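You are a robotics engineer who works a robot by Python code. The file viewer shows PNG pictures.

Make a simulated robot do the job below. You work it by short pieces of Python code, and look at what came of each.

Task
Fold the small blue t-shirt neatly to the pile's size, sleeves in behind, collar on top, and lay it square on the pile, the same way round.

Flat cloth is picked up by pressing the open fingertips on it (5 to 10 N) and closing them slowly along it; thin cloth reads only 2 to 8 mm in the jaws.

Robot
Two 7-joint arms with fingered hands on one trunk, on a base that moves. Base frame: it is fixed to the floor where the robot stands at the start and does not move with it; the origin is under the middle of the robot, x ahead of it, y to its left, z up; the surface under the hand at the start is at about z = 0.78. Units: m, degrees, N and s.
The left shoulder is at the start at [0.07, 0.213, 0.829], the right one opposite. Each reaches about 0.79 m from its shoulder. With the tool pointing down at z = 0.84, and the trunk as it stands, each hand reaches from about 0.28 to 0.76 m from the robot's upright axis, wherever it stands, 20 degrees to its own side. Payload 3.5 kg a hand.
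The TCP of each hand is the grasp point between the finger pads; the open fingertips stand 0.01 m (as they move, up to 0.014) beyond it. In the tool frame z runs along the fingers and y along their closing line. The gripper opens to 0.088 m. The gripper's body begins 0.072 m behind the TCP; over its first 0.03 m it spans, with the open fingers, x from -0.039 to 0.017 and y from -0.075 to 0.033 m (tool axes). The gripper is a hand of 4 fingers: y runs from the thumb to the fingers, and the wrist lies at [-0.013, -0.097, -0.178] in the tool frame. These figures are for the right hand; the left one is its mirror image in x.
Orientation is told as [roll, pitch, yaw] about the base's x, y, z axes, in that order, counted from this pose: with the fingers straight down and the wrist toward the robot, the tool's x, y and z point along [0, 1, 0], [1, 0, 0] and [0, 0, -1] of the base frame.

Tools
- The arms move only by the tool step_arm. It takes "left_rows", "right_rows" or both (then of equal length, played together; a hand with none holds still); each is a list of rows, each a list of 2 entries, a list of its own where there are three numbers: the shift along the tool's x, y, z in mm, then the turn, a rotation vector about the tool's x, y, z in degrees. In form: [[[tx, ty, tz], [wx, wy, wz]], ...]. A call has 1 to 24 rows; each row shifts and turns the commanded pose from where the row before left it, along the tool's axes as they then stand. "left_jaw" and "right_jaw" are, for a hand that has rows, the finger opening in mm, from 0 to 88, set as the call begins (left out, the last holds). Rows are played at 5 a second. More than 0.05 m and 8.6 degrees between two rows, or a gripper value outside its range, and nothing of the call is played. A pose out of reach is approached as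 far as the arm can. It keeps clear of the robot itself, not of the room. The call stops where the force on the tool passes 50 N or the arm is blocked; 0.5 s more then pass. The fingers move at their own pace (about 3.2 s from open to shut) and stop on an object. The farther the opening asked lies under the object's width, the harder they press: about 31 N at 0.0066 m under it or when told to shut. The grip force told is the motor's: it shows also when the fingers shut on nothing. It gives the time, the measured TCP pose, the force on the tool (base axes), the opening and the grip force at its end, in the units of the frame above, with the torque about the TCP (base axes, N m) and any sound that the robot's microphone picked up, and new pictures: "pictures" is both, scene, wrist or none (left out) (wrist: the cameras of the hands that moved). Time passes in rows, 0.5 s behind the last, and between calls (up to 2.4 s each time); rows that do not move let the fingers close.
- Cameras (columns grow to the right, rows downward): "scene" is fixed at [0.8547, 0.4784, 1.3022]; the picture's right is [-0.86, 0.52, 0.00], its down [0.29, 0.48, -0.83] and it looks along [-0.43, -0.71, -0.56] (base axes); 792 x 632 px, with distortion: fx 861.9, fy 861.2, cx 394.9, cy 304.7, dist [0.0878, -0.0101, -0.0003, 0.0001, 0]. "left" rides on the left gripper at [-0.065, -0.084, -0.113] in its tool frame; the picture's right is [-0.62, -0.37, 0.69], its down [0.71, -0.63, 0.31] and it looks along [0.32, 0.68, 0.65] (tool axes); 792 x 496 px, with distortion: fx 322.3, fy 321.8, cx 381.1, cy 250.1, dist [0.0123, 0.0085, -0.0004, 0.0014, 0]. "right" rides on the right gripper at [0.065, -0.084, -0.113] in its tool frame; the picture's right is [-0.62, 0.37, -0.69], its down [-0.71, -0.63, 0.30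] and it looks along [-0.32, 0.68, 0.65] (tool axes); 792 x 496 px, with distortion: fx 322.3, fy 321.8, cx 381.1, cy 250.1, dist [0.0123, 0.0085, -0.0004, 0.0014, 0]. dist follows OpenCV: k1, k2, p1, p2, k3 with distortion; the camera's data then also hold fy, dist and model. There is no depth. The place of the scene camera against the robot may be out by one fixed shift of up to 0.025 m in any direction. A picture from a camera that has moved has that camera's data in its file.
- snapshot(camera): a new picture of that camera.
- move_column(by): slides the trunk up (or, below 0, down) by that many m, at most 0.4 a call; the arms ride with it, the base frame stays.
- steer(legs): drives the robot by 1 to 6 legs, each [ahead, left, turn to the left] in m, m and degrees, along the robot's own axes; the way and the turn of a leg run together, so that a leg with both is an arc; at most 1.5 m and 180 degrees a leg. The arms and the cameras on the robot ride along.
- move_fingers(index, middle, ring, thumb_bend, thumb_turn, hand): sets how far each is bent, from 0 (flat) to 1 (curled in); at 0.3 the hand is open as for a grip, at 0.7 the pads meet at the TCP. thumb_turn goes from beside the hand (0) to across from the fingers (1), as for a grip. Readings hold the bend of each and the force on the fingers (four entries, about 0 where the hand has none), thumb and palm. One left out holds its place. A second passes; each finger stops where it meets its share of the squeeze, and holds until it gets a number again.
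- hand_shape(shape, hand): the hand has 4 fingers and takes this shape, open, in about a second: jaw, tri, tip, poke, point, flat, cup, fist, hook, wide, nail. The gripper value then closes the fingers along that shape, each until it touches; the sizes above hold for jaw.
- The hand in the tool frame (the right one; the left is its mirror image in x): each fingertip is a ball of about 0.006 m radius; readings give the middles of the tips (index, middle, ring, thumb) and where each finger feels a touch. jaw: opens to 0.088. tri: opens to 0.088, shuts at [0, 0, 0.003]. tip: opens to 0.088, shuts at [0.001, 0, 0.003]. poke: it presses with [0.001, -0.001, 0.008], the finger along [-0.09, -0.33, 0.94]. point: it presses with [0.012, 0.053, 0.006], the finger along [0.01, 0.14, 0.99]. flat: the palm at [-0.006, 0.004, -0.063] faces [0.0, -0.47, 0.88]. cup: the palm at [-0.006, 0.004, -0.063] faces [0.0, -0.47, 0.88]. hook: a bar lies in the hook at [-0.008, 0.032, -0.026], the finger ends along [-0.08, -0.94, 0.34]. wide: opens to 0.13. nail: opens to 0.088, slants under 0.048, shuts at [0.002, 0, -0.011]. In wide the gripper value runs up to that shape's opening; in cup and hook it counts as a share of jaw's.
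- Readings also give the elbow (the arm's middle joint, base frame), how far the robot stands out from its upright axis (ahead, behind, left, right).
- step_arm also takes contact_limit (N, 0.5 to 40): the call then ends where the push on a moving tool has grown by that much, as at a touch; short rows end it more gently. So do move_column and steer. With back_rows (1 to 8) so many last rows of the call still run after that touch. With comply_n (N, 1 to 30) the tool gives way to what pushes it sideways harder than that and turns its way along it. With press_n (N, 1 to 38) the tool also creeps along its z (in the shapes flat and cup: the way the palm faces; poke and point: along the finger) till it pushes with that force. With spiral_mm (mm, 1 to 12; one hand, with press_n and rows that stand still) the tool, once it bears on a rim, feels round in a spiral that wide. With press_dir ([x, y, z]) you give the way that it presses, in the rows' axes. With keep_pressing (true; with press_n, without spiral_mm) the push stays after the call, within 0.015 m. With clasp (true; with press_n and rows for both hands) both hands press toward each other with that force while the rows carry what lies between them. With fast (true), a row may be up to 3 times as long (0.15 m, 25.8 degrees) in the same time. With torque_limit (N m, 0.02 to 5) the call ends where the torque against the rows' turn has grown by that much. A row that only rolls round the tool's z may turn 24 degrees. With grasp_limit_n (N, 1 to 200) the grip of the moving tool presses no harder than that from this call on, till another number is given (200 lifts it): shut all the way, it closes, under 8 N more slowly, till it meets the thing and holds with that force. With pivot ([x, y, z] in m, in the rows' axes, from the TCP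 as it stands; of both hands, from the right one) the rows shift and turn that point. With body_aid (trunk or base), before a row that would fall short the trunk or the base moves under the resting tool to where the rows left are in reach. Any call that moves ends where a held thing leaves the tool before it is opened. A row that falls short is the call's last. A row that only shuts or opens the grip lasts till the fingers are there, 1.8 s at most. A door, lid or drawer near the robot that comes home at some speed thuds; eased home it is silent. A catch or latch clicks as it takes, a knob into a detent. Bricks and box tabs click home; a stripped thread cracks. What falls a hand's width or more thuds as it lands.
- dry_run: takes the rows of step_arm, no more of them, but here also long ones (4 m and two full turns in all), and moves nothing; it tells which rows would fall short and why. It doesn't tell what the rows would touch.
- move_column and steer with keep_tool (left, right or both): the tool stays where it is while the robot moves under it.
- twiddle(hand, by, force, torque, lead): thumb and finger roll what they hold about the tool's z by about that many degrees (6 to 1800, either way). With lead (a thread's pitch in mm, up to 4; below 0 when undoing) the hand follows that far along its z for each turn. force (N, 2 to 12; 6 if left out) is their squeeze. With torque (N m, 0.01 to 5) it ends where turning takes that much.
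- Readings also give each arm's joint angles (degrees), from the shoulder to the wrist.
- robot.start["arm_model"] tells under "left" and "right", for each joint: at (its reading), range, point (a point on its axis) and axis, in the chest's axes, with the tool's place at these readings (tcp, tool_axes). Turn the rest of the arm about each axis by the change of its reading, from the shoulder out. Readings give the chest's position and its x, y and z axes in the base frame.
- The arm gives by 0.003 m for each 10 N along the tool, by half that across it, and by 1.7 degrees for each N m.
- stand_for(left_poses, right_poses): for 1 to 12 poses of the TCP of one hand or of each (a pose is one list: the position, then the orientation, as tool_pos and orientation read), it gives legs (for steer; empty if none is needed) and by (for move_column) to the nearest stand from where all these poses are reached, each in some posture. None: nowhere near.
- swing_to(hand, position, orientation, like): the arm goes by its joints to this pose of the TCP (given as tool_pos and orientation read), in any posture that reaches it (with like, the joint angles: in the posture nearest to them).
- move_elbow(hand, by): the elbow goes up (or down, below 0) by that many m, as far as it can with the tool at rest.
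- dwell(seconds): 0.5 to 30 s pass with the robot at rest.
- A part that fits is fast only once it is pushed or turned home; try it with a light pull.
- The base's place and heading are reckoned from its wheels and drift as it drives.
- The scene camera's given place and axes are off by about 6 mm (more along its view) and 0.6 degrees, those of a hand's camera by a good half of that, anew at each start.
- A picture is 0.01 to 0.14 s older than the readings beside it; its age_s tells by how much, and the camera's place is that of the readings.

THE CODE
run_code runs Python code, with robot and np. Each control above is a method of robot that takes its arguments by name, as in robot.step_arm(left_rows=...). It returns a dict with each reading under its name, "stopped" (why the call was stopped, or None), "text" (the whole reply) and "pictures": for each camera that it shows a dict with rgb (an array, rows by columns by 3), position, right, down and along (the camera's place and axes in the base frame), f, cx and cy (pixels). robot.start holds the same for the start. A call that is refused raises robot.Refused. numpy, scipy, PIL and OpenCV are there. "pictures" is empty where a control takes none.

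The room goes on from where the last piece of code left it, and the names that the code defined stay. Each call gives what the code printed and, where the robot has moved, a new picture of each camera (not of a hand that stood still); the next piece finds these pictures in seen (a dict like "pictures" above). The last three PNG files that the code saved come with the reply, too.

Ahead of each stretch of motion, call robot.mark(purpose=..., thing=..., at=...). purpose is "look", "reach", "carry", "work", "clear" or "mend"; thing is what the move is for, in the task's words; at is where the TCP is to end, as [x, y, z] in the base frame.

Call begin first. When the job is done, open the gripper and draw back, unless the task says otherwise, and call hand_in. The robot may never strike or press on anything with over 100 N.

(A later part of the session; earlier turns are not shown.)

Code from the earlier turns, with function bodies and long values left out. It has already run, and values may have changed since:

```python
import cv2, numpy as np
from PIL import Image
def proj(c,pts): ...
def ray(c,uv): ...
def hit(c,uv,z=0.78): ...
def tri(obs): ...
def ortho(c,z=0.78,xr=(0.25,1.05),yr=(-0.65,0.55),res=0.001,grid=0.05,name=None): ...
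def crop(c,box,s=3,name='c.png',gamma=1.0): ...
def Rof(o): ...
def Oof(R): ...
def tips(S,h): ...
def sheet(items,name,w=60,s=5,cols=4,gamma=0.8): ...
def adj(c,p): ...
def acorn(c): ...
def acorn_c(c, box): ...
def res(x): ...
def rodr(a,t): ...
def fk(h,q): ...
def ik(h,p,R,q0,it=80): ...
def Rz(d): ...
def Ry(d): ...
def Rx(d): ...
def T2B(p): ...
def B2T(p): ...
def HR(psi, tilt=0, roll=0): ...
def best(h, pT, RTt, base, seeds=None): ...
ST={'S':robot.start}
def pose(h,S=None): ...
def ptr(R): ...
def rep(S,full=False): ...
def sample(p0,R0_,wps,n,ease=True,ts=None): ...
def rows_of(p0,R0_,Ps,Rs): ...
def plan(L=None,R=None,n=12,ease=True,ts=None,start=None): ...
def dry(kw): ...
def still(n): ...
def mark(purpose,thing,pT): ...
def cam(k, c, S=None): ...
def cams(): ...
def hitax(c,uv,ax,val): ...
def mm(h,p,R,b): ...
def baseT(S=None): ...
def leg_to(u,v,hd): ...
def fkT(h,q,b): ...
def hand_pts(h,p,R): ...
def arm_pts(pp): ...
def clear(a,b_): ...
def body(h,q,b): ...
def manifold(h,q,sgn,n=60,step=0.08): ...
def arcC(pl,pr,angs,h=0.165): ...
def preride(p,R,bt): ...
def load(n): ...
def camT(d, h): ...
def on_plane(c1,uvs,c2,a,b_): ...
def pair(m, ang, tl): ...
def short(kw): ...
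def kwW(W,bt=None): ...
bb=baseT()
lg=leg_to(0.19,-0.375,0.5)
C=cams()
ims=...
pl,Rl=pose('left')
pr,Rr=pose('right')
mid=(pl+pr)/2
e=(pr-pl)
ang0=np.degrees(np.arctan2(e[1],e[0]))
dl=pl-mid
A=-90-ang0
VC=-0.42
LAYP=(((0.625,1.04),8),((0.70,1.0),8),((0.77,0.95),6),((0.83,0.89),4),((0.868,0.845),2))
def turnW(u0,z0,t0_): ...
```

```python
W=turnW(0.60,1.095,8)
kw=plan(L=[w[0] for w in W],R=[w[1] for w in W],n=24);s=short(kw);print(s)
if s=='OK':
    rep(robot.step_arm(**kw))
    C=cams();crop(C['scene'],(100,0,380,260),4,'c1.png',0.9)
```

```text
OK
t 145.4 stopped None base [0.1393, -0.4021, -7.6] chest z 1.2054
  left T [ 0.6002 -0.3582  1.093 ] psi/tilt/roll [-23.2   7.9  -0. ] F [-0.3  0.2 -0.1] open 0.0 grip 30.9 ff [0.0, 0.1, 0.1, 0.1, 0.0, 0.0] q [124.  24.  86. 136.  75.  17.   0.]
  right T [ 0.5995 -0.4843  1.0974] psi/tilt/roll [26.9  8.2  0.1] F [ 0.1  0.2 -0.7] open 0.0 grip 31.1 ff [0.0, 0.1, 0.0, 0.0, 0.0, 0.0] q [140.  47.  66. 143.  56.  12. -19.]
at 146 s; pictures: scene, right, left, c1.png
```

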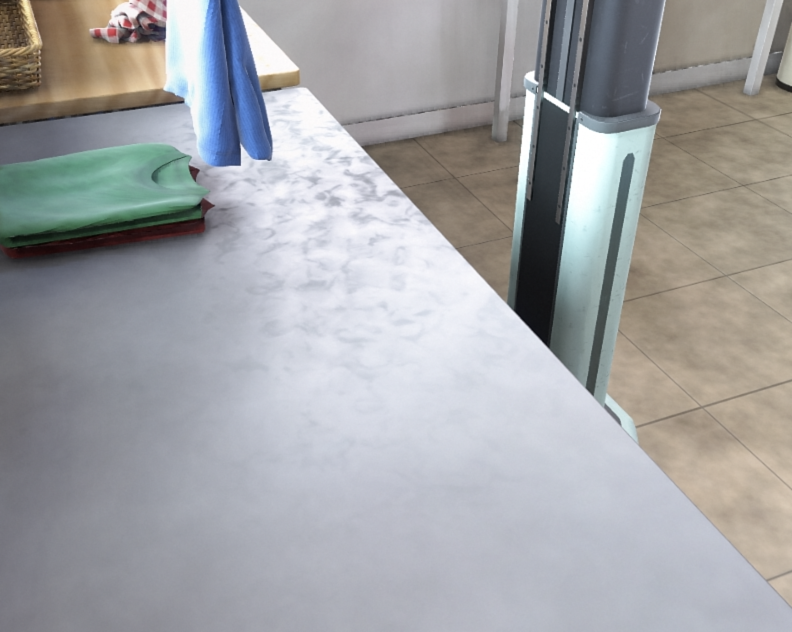

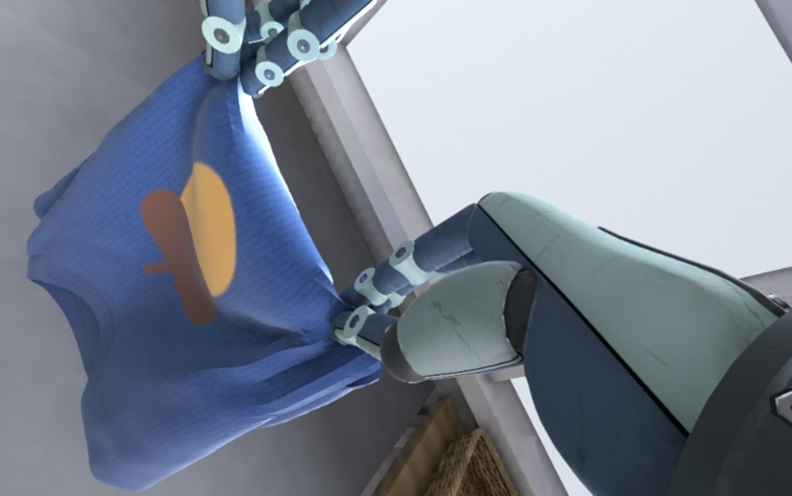

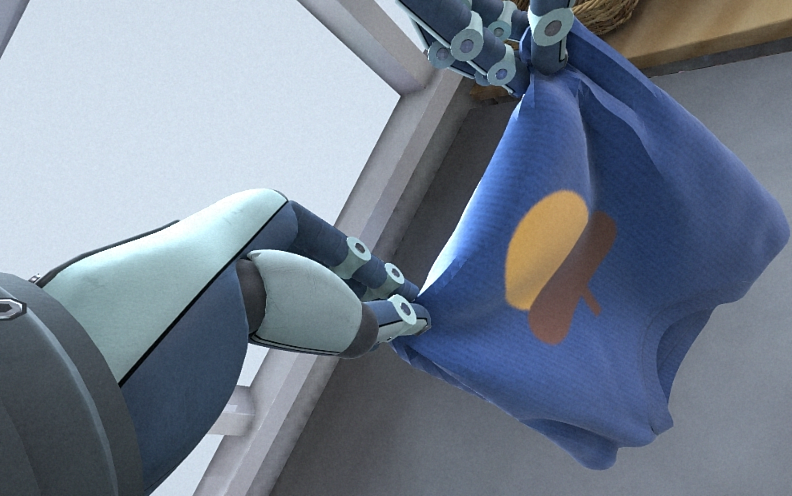

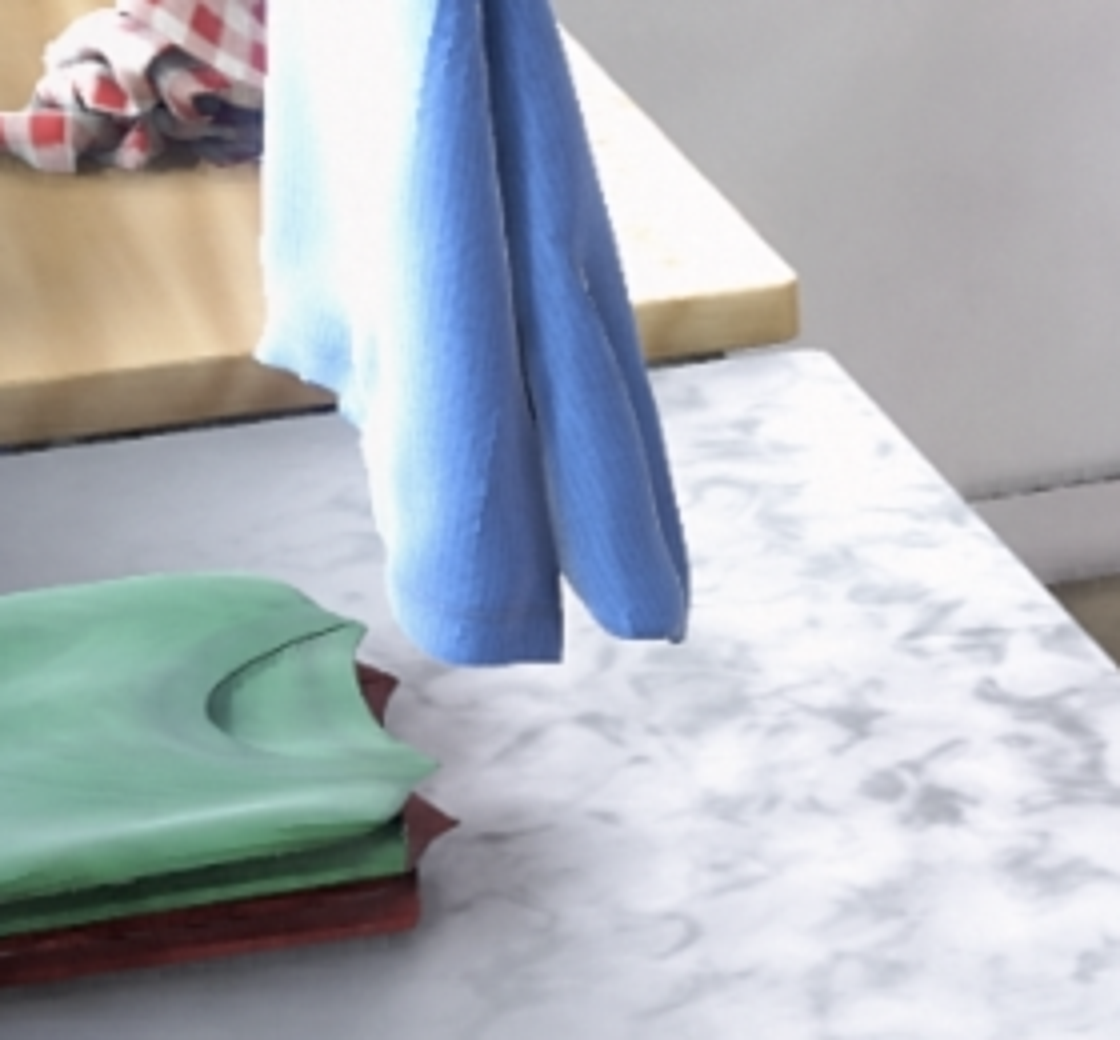

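```python
print('hemL',tri([(C['scene'],(213,165)),(C['left'],(600,468)),(C['right'],(35,207))]))
print('shL',tri([(C['scene'],(256,160)),(C['left'],(648,446)),(C['right'],(27,250))]))
print('tipL',tri([(C['left'],(673,427)),(C['right'],(29,279))]))
print('tipR',tri([(C['left'],(718,305)),(C['right'],(87,378))]))
print('shR',tri([(C['left'],(789,235)),(C['right'],(120,490))]))
print('hemR',tri([(C['scene'],(165,89)),(C['right'],(250,433))]), hitax(C['scene'],(165,89),2,0.868))
for uv in((197,150),(240,165),(241,143),(272,150)): print(uv,hitax(C['scene'],uv,1,-0.325))
crop(C['left'],(480,280,740,496),4,'c1.png',0.65);crop(C['right'],(0,120,400,496),3,'c2.png',0.7)
```

```text
hemL (array([ 0.5895, -0.3089,  0.8576]), [0.039977576218981424, 0.01887501842370357, 0.0211611025093607])
shL (array([ 0.5611, -0.3398,  0.8492]), [0.011612084832550404, 0.006778659385878093, 0.005396174627079829])
tipL (array([ 0.5485, -0.362 ,  0.8539]), [0.0021196472236827885, 0.0021196472236828987])
tipR (array([ 0.5491, -0.4505,  0.8886]), [0.0018987178765479515, 0.0018987178765480996])
shR (array([ 0.5545, -0.5397,  0.8127]), [0.006568995944823986, 0.006568995944824071])
hemR (array([ 0.6379, -0.5538,  0.8745]), [0.0018846191954304107, 0.0018846191954305228]) [ 0.6343 -0.5689  0.868 ]
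(197, 150) [ 0.6422 -0.325   0.8817]
(240, 165) [ 0.5957 -0.325   0.8555]
(241, 143) [ 0.5918 -0.325   0.8822]
(272, 150) [ 0.5563 -0.325   0.8679]
at 146 s; pictures: c1.png, c2.png
```

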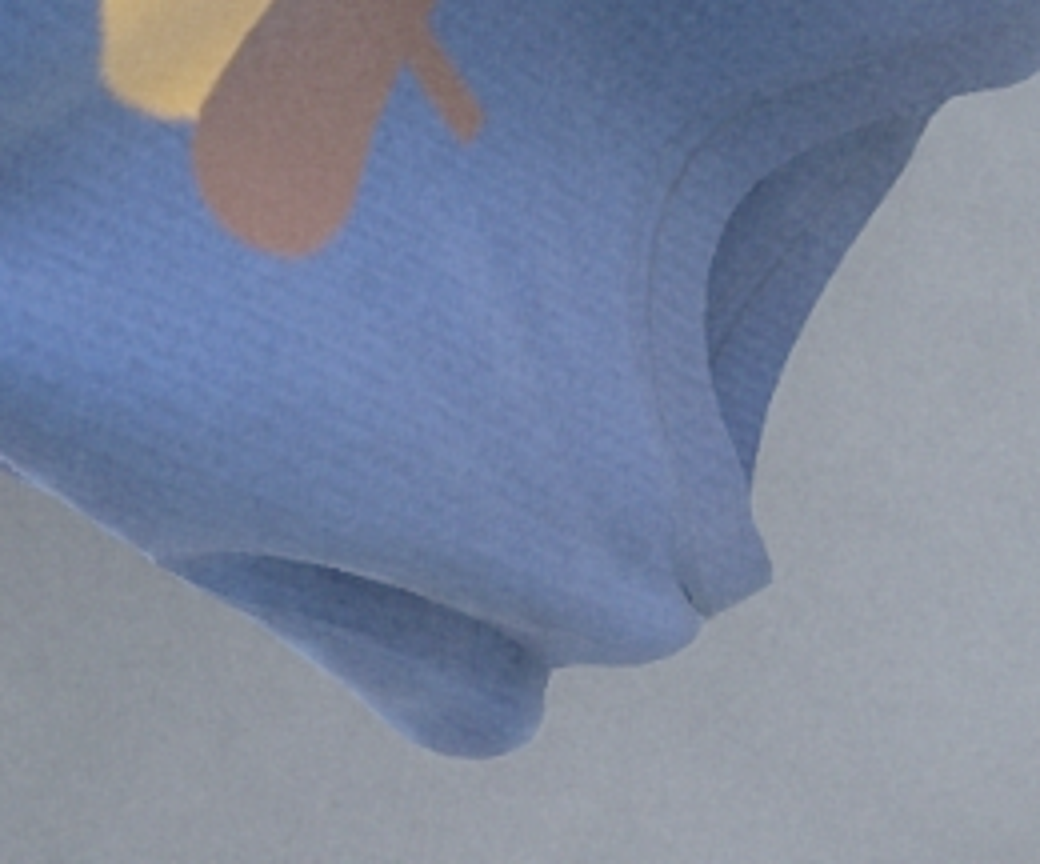

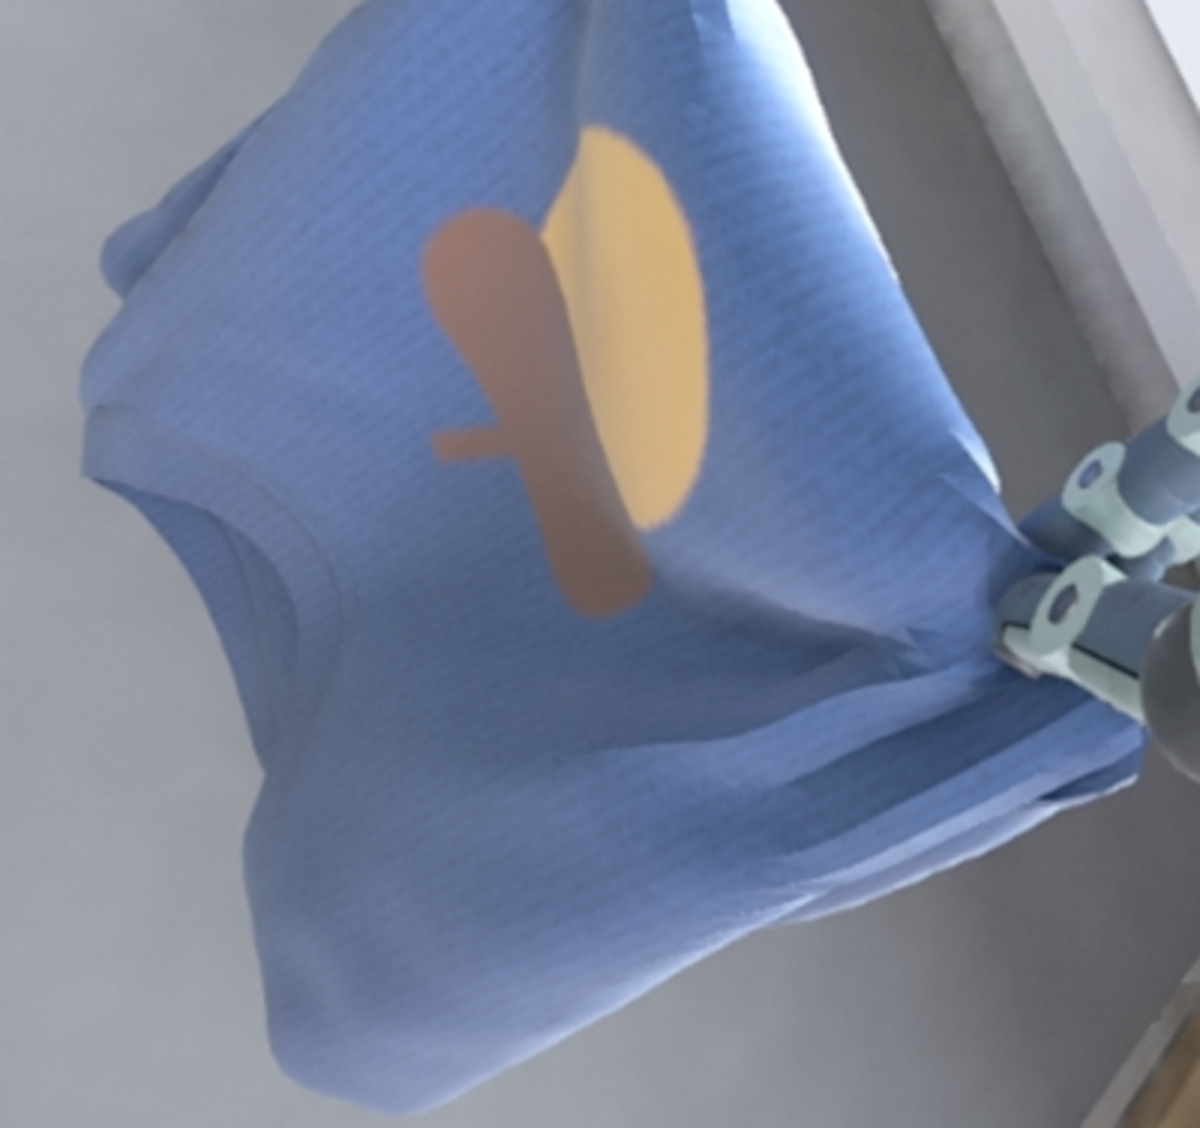

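```python
C=cams()
crop(C['scene'],(120,0,320,200),5,'c1.png',1.6)
Image.fromarray(np.hstack([(255*(C['left']['rgb'][:,380:]/255.)**0.7).astype(np.uint8),(255*(C['right']['rgb'][:,:412]/255.)**0.7).astype(np.uint8)])).resize((1648,992),Image.BICUBIC).save('c2.png')
print({k:C[k]['position'] for k in C})
```

```text
{'scene': array([0.7891, 0.5992, 1.2853]), 'left': array([ 0.482 , -0.3775,  1.1938]), 'right': array([ 0.485 , -0.4716,  1.196 ])}
at 146 s; pictures: c1.png, c2.png
```

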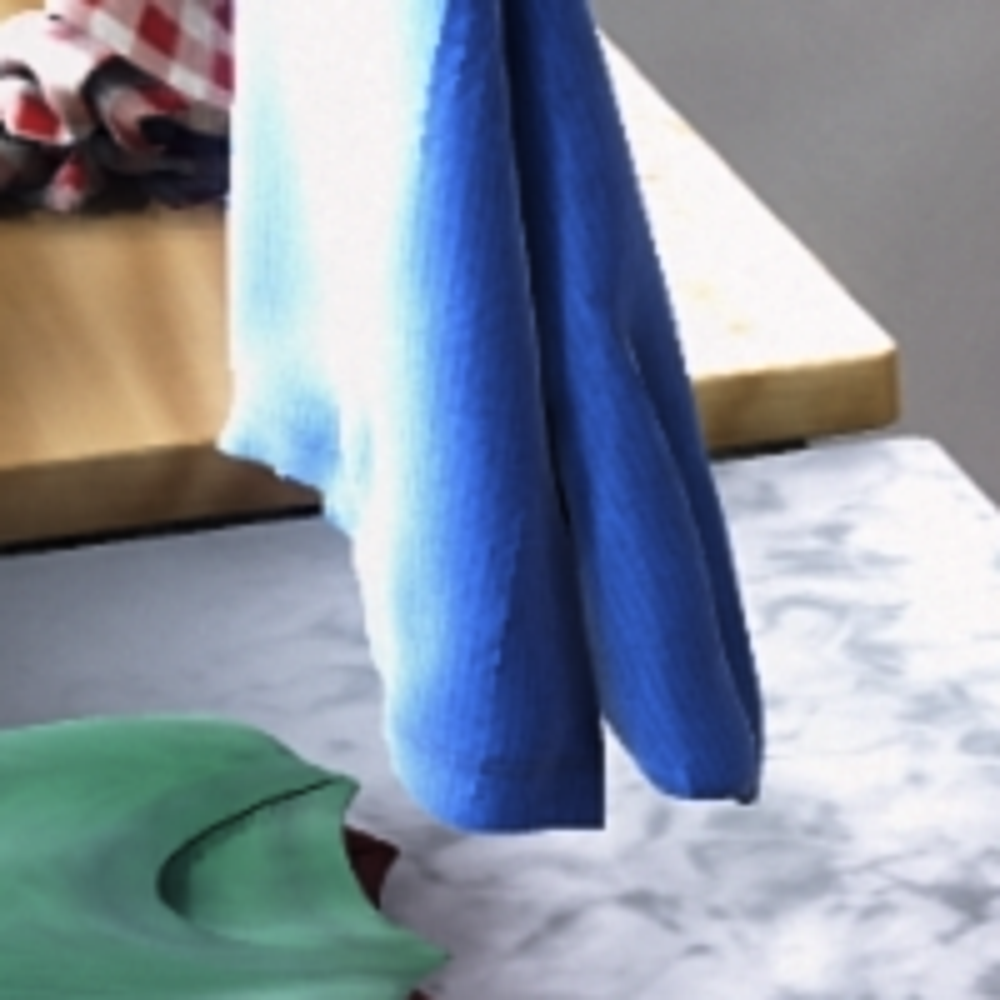

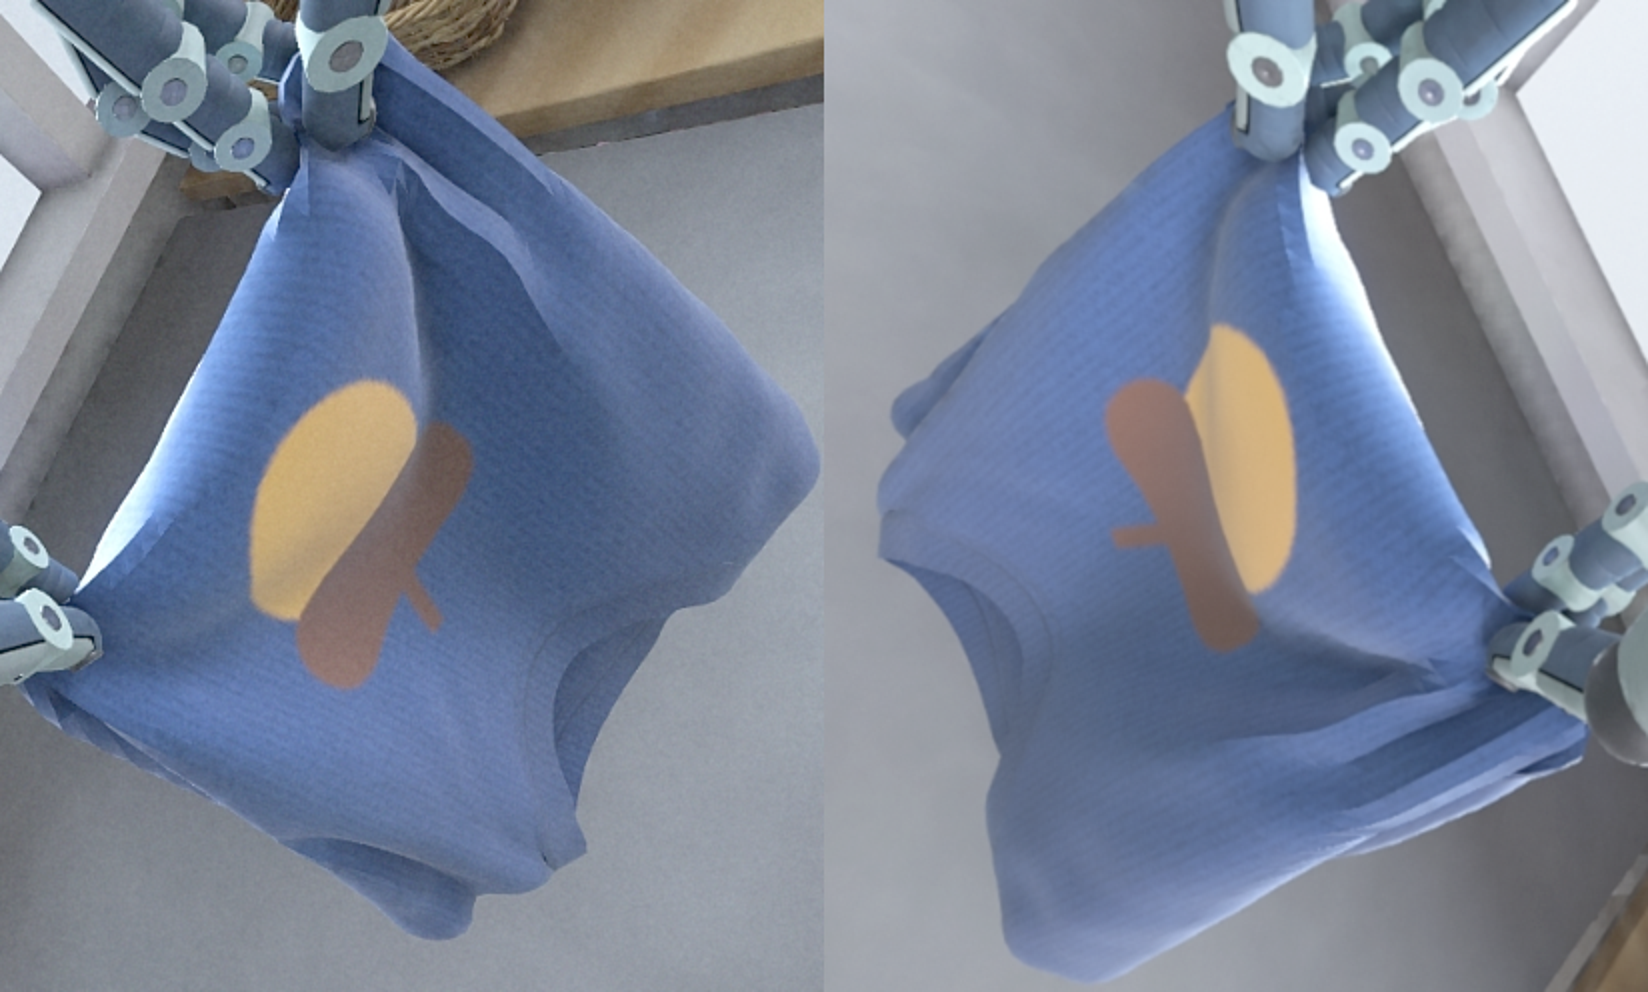

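```python
VC=-0.418
W=[pair((u,VC,z),A,tl) for (u,z),tl in(((0.610,1.046),8),((0.68,1.005),8),((0.75,0.96),6))]
kw=plan(L=[w[0] for w in W],R=[w[1] for w in W],n=14);s=short(kw);print(s)
if s=='OK':
    rep(robot.step_arm(**kw))
    C=cams();crop(C['scene'],(0,40,300,280),4,'c1.png',1.0)
    ims=[(255*(ortho(C[k],z=0.825,xr=(0.55,0.95),yr=(-0.6,-0.25),res=0.0006,grid=0.025)/255.)**0.8).astype(np.uint8) for k in('left','right')]
    Image.fromarray(np.hstack(ims)).save('c2.png')
```

```text
OK
t 149.2 stopped None base [0.1393, -0.4021, -7.6] chest z 1.2053
  left T [ 0.7502 -0.3549  0.9584] psi/tilt/roll [-23.1   6.3   0. ] F [-0.5  0.   0. ] open 0.0 grip 31.2 ff [0.0, 0.0, 0.1, 0.1, 0.0, 0.0] q [104.  22.  65. 100.  42.  25. -40.]
  right T [ 0.7505 -0.4802  0.9604] psi/tilt/roll [27.   6.2 -0.1] F [ 0.   0.  -0.5] open 0.0 grip 30.4 ff [0.1, 0.1, 0.0, 0.0, 0.0, 0.0] q [109.  37.  57. 106.  32.  19. -53.]
at 149 s; pictures: scene, right, left, c1.png, c2.png
```

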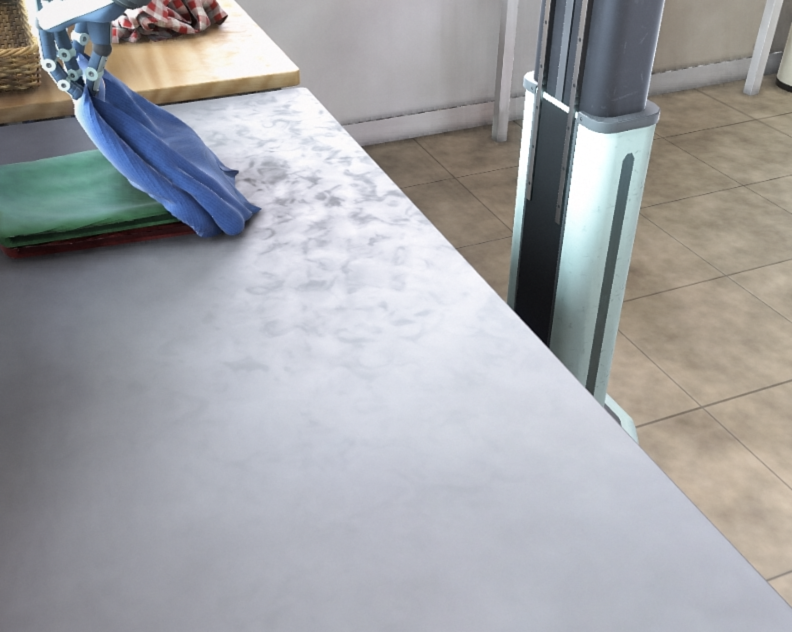

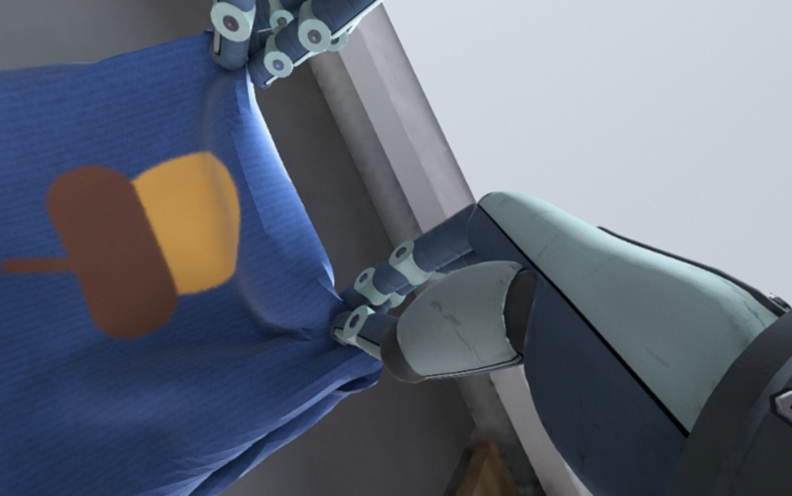

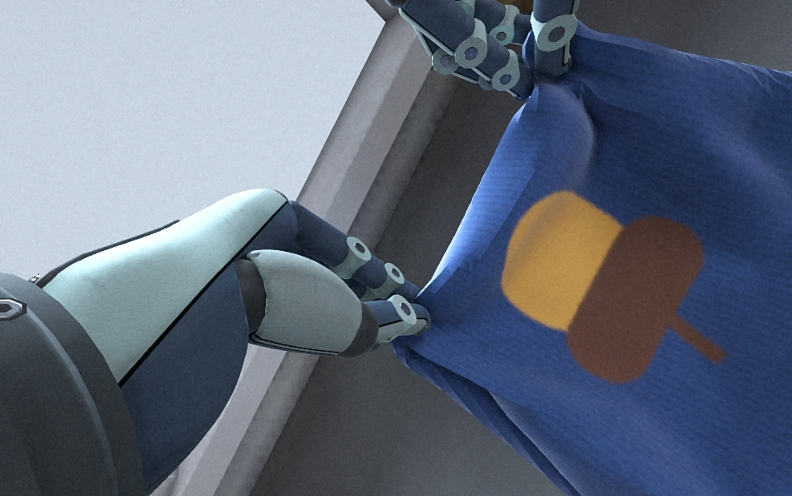

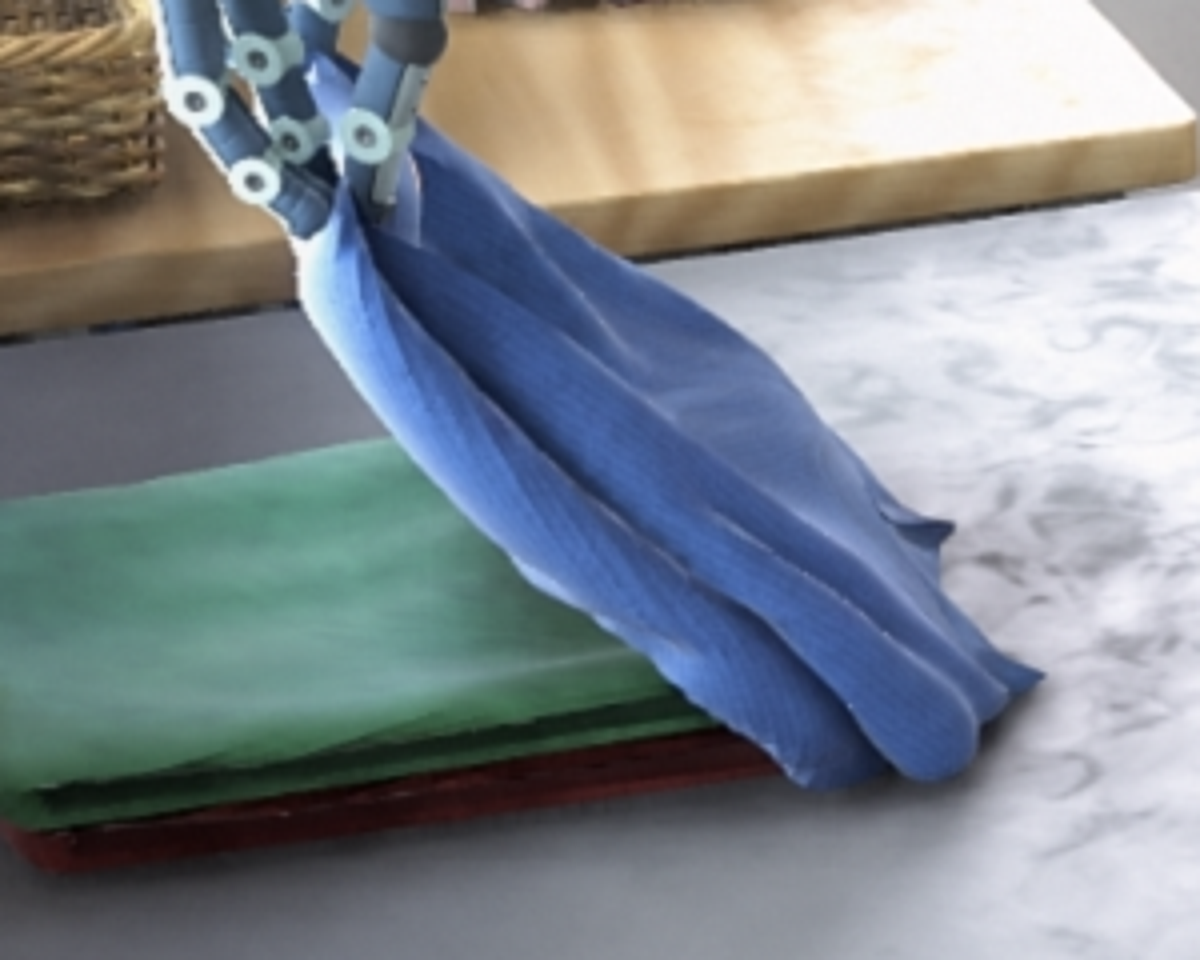

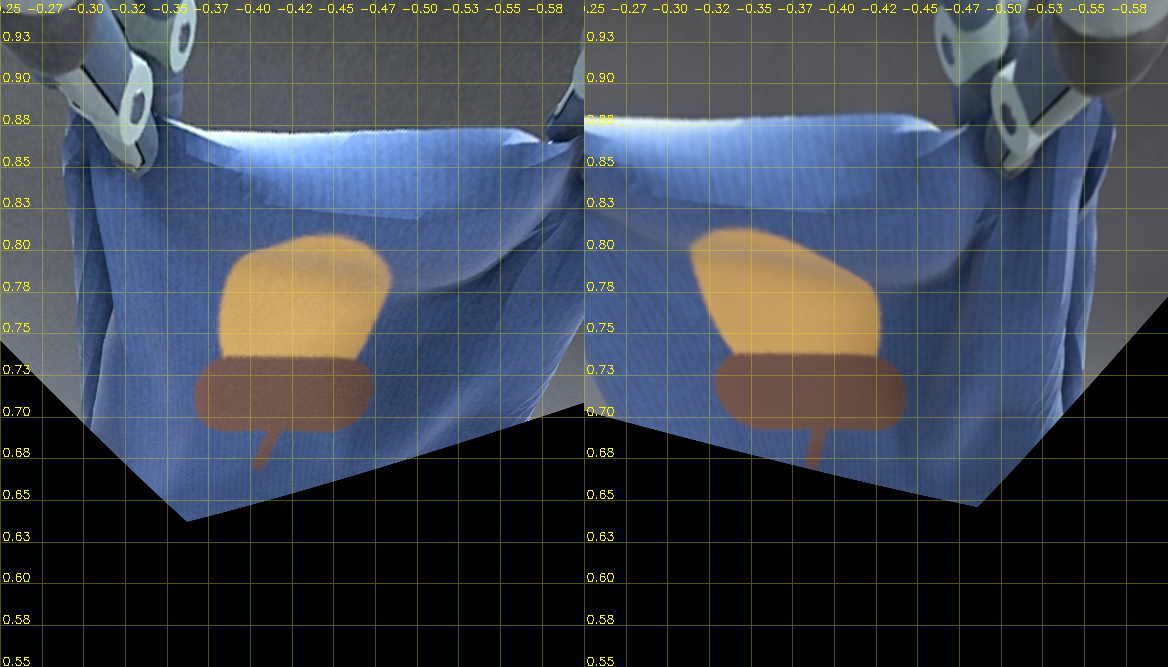

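```python
VC=-0.42
W=[pair((u,VC,z),A,tl) for (u,z),tl in(((0.815,0.91),4),((0.852,0.872),3),((0.868,0.848),2))]
kw=plan(L=[w[0] for w in W],R=[w[1] for w in W],n=13);s=short(kw);print(s)
if s=='OK':
    rep(robot.step_arm(**kw))
    C=cams();crop(C['scene'],(0,60,300,290),4,'c1.png',1.0)
    ims=[(255*(ortho(C[k],z=0.83,xr=(0.55,0.95),yr=(-0.6,-0.25),res=0.0008,grid=0.025)/255.)**0.8).astype(np.uint8) for k in('scene','left','right')]
    Image.fromarray(np.hstack(ims)).save('c2.png')
```

```text
OK
t 152.4 stopped None base [0.1393, -0.4021, -7.6] chest z 1.2054
  left T [ 0.8682 -0.3579  0.8465] psi/tilt/roll [-23.4   1.7  -0.1] F [-0.8 -0.   0.9] open 0.0 grip 30.8 ff [0.1, 0.0, 0.0, 0.0, 0.0, 0.0] q [ 85.   1.  56.  43.  27.  -2. -58.]
  right T [ 0.8671 -0.4829  0.8495] psi/tilt/roll [27.1  1.9  0. ] F [-0.3  0.3  0.7] open 0.0 grip 31.1 ff [0.1, 0.1, 0.1, 0.1, 0.0, 0.1] q [ 89.  16.  52.  55.  20.  -4. -63.]
at 153 s; pictures: scene, right, left, c1.png, c2.png
```

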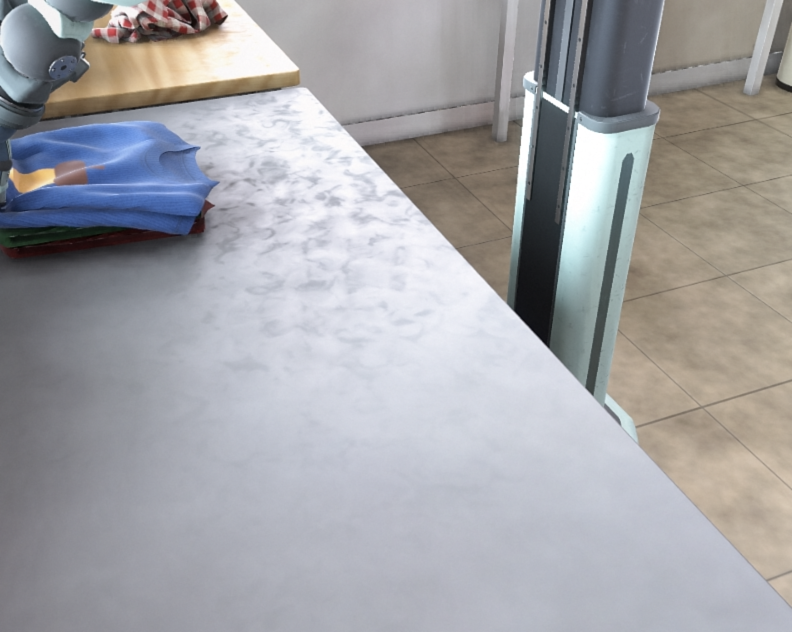

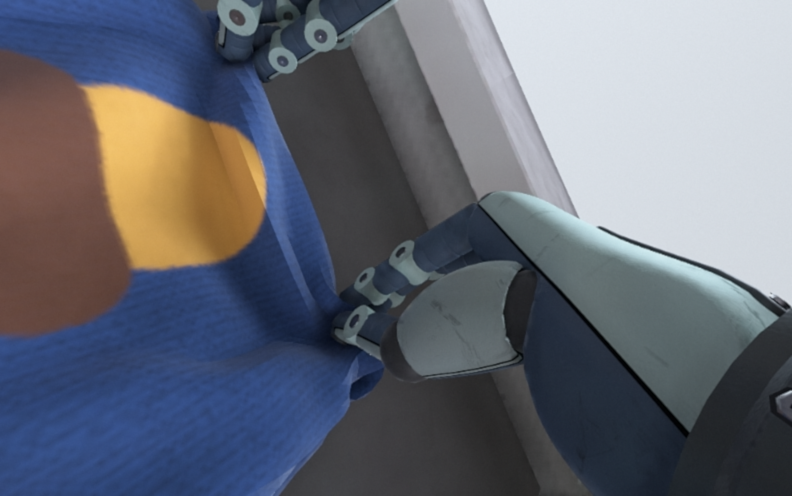

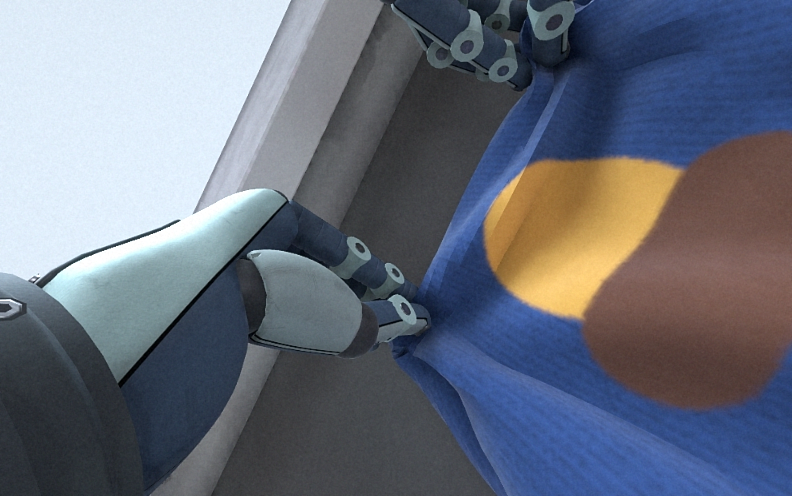

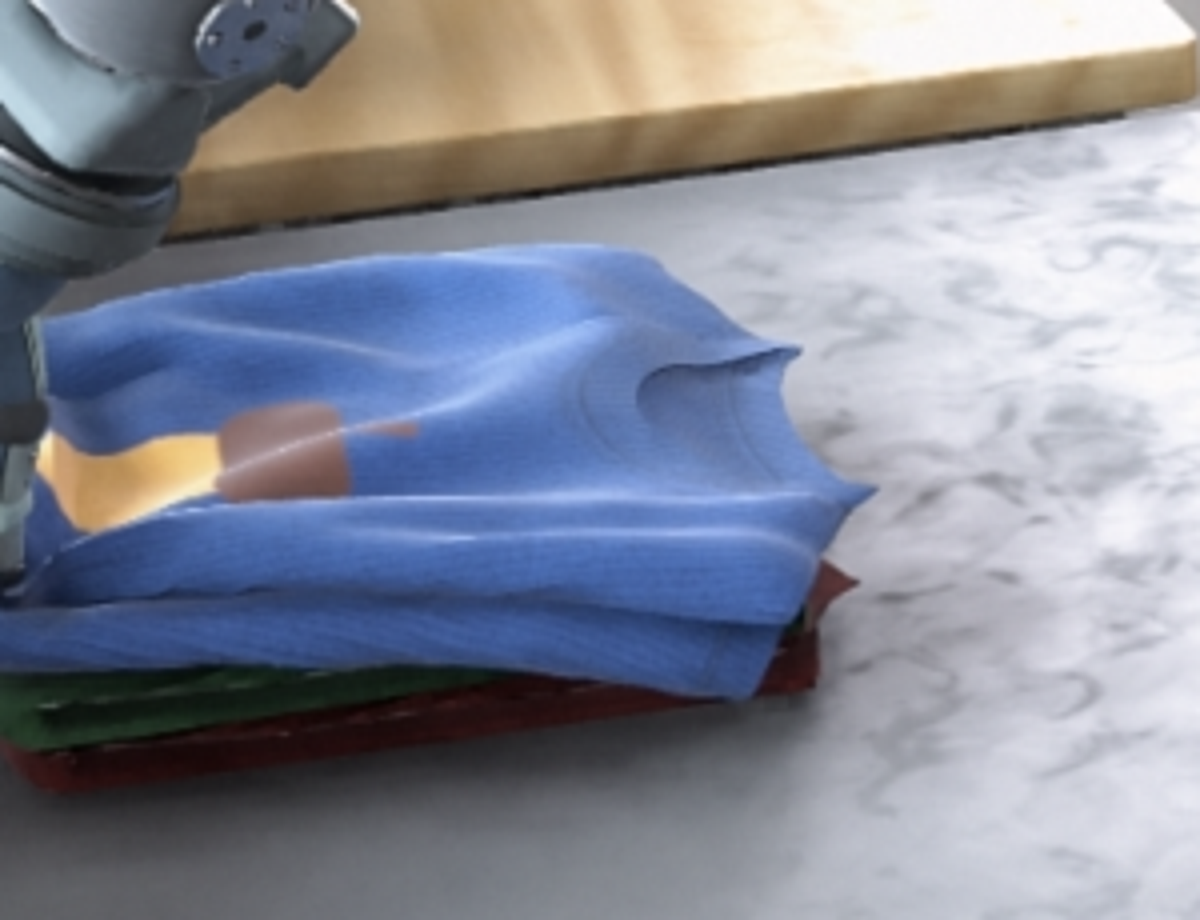

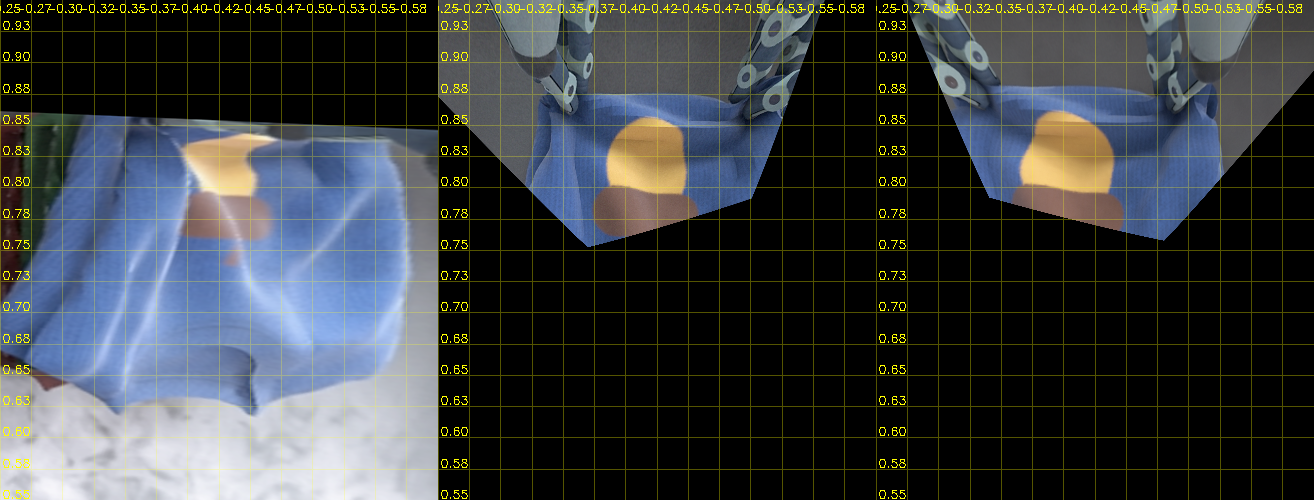

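```python
mark('clear','folded blue t-shirt',(0.70,-0.30,1.02))
pl,Rl=pose('left');pr,Rr=pose('right')
rep(robot.step_arm(**plan(L=[(pl+[0.002,0,0.006],Rl)],R=[(pr+[0.002,0,0.006],Rr)],n=6),left_jaw=26,right_jaw=26))
WL=[(pl+[0.002,0,0.045],Rl),((0.76,-0.30,0.97),HR(-30,2)),((0.66,-0.25,1.0),HR(-40,0))];WR=[(pr+[0.002,0,0.045],Rr),((0.76,-0.54,0.97),HR(32,2)),((0.66,-0.59,1.0),HR(40,0))]
kw=plan(L=WL,R=WR,n=14);s=short(kw);print(s)
if s=='OK':
    rep(robot.step_arm(**kw))
    C=cams();crop(C['scene'],(0,80,280,290),4,'c1.png',1.0)
    ims=[(255*(ortho(C[k],z=0.825,xr=(0.56,0.93),yr=(-0.6,-0.25),res=0.0006,grid=0.025)/255.)**0.8).astype(np.uint8) for k in('left','right')]
    Image.fromarray(np.hstack(ims)).save('c2.png')
```

```text
t 154.7 stopped None base [0.1393, -0.4021, -7.6] chest z 1.2051
  left T [ 0.8714 -0.3573  0.8524] psi/tilt/roll [-23.4   1.7  -0.1] F [-0.5  0.   0.1] open 0.0267 grip 0.1 ff [0.1, 0.1, 0.0, 0.0, 0.0, 0.1] q [ 86.   0.  56.  42.  28.  -2. -58.]
  right T [ 0.8695 -0.4829  0.8555] psi/tilt/roll [27.   1.9  0. ] F [ 0.  -0.2 -0.3] open 0.026 grip 0.1 ff [0.1, 0.0, 0.0, 0.0, 0.0, 0.0] q [ 90.  15.  52.  55.  21.  -4. -63.]
OK
t 158.5 stopped None base [0.1393, -0.4021, -7.6] chest z 1.205
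  left T [ 0.6574 -0.2502  0.999 ] psi/tilt/roll [-39.8   0.3   0.1] F [-0.   0.3  0.1] open 0.0265 grip 0.0 ff [0.0, 0.0, 0.0, 0.1, 0.0, 0.0] q [117.  49.  62. 123.  43.   9. -59.]
  right T [ 0.66   -0.5898  1.0008] psi/tilt/roll [39.7 -0.2  0.3] F [-0.   0.1 -0.3] open 0.026 grip 0.0 ff [0.0, 0.0, 0.0, 0.0, 0.0, 0.0] q [127.  63.  50. 121.  41.   0. -72.]
at 158 s; pictures: scene, right, left, c1.png, c2.png
```

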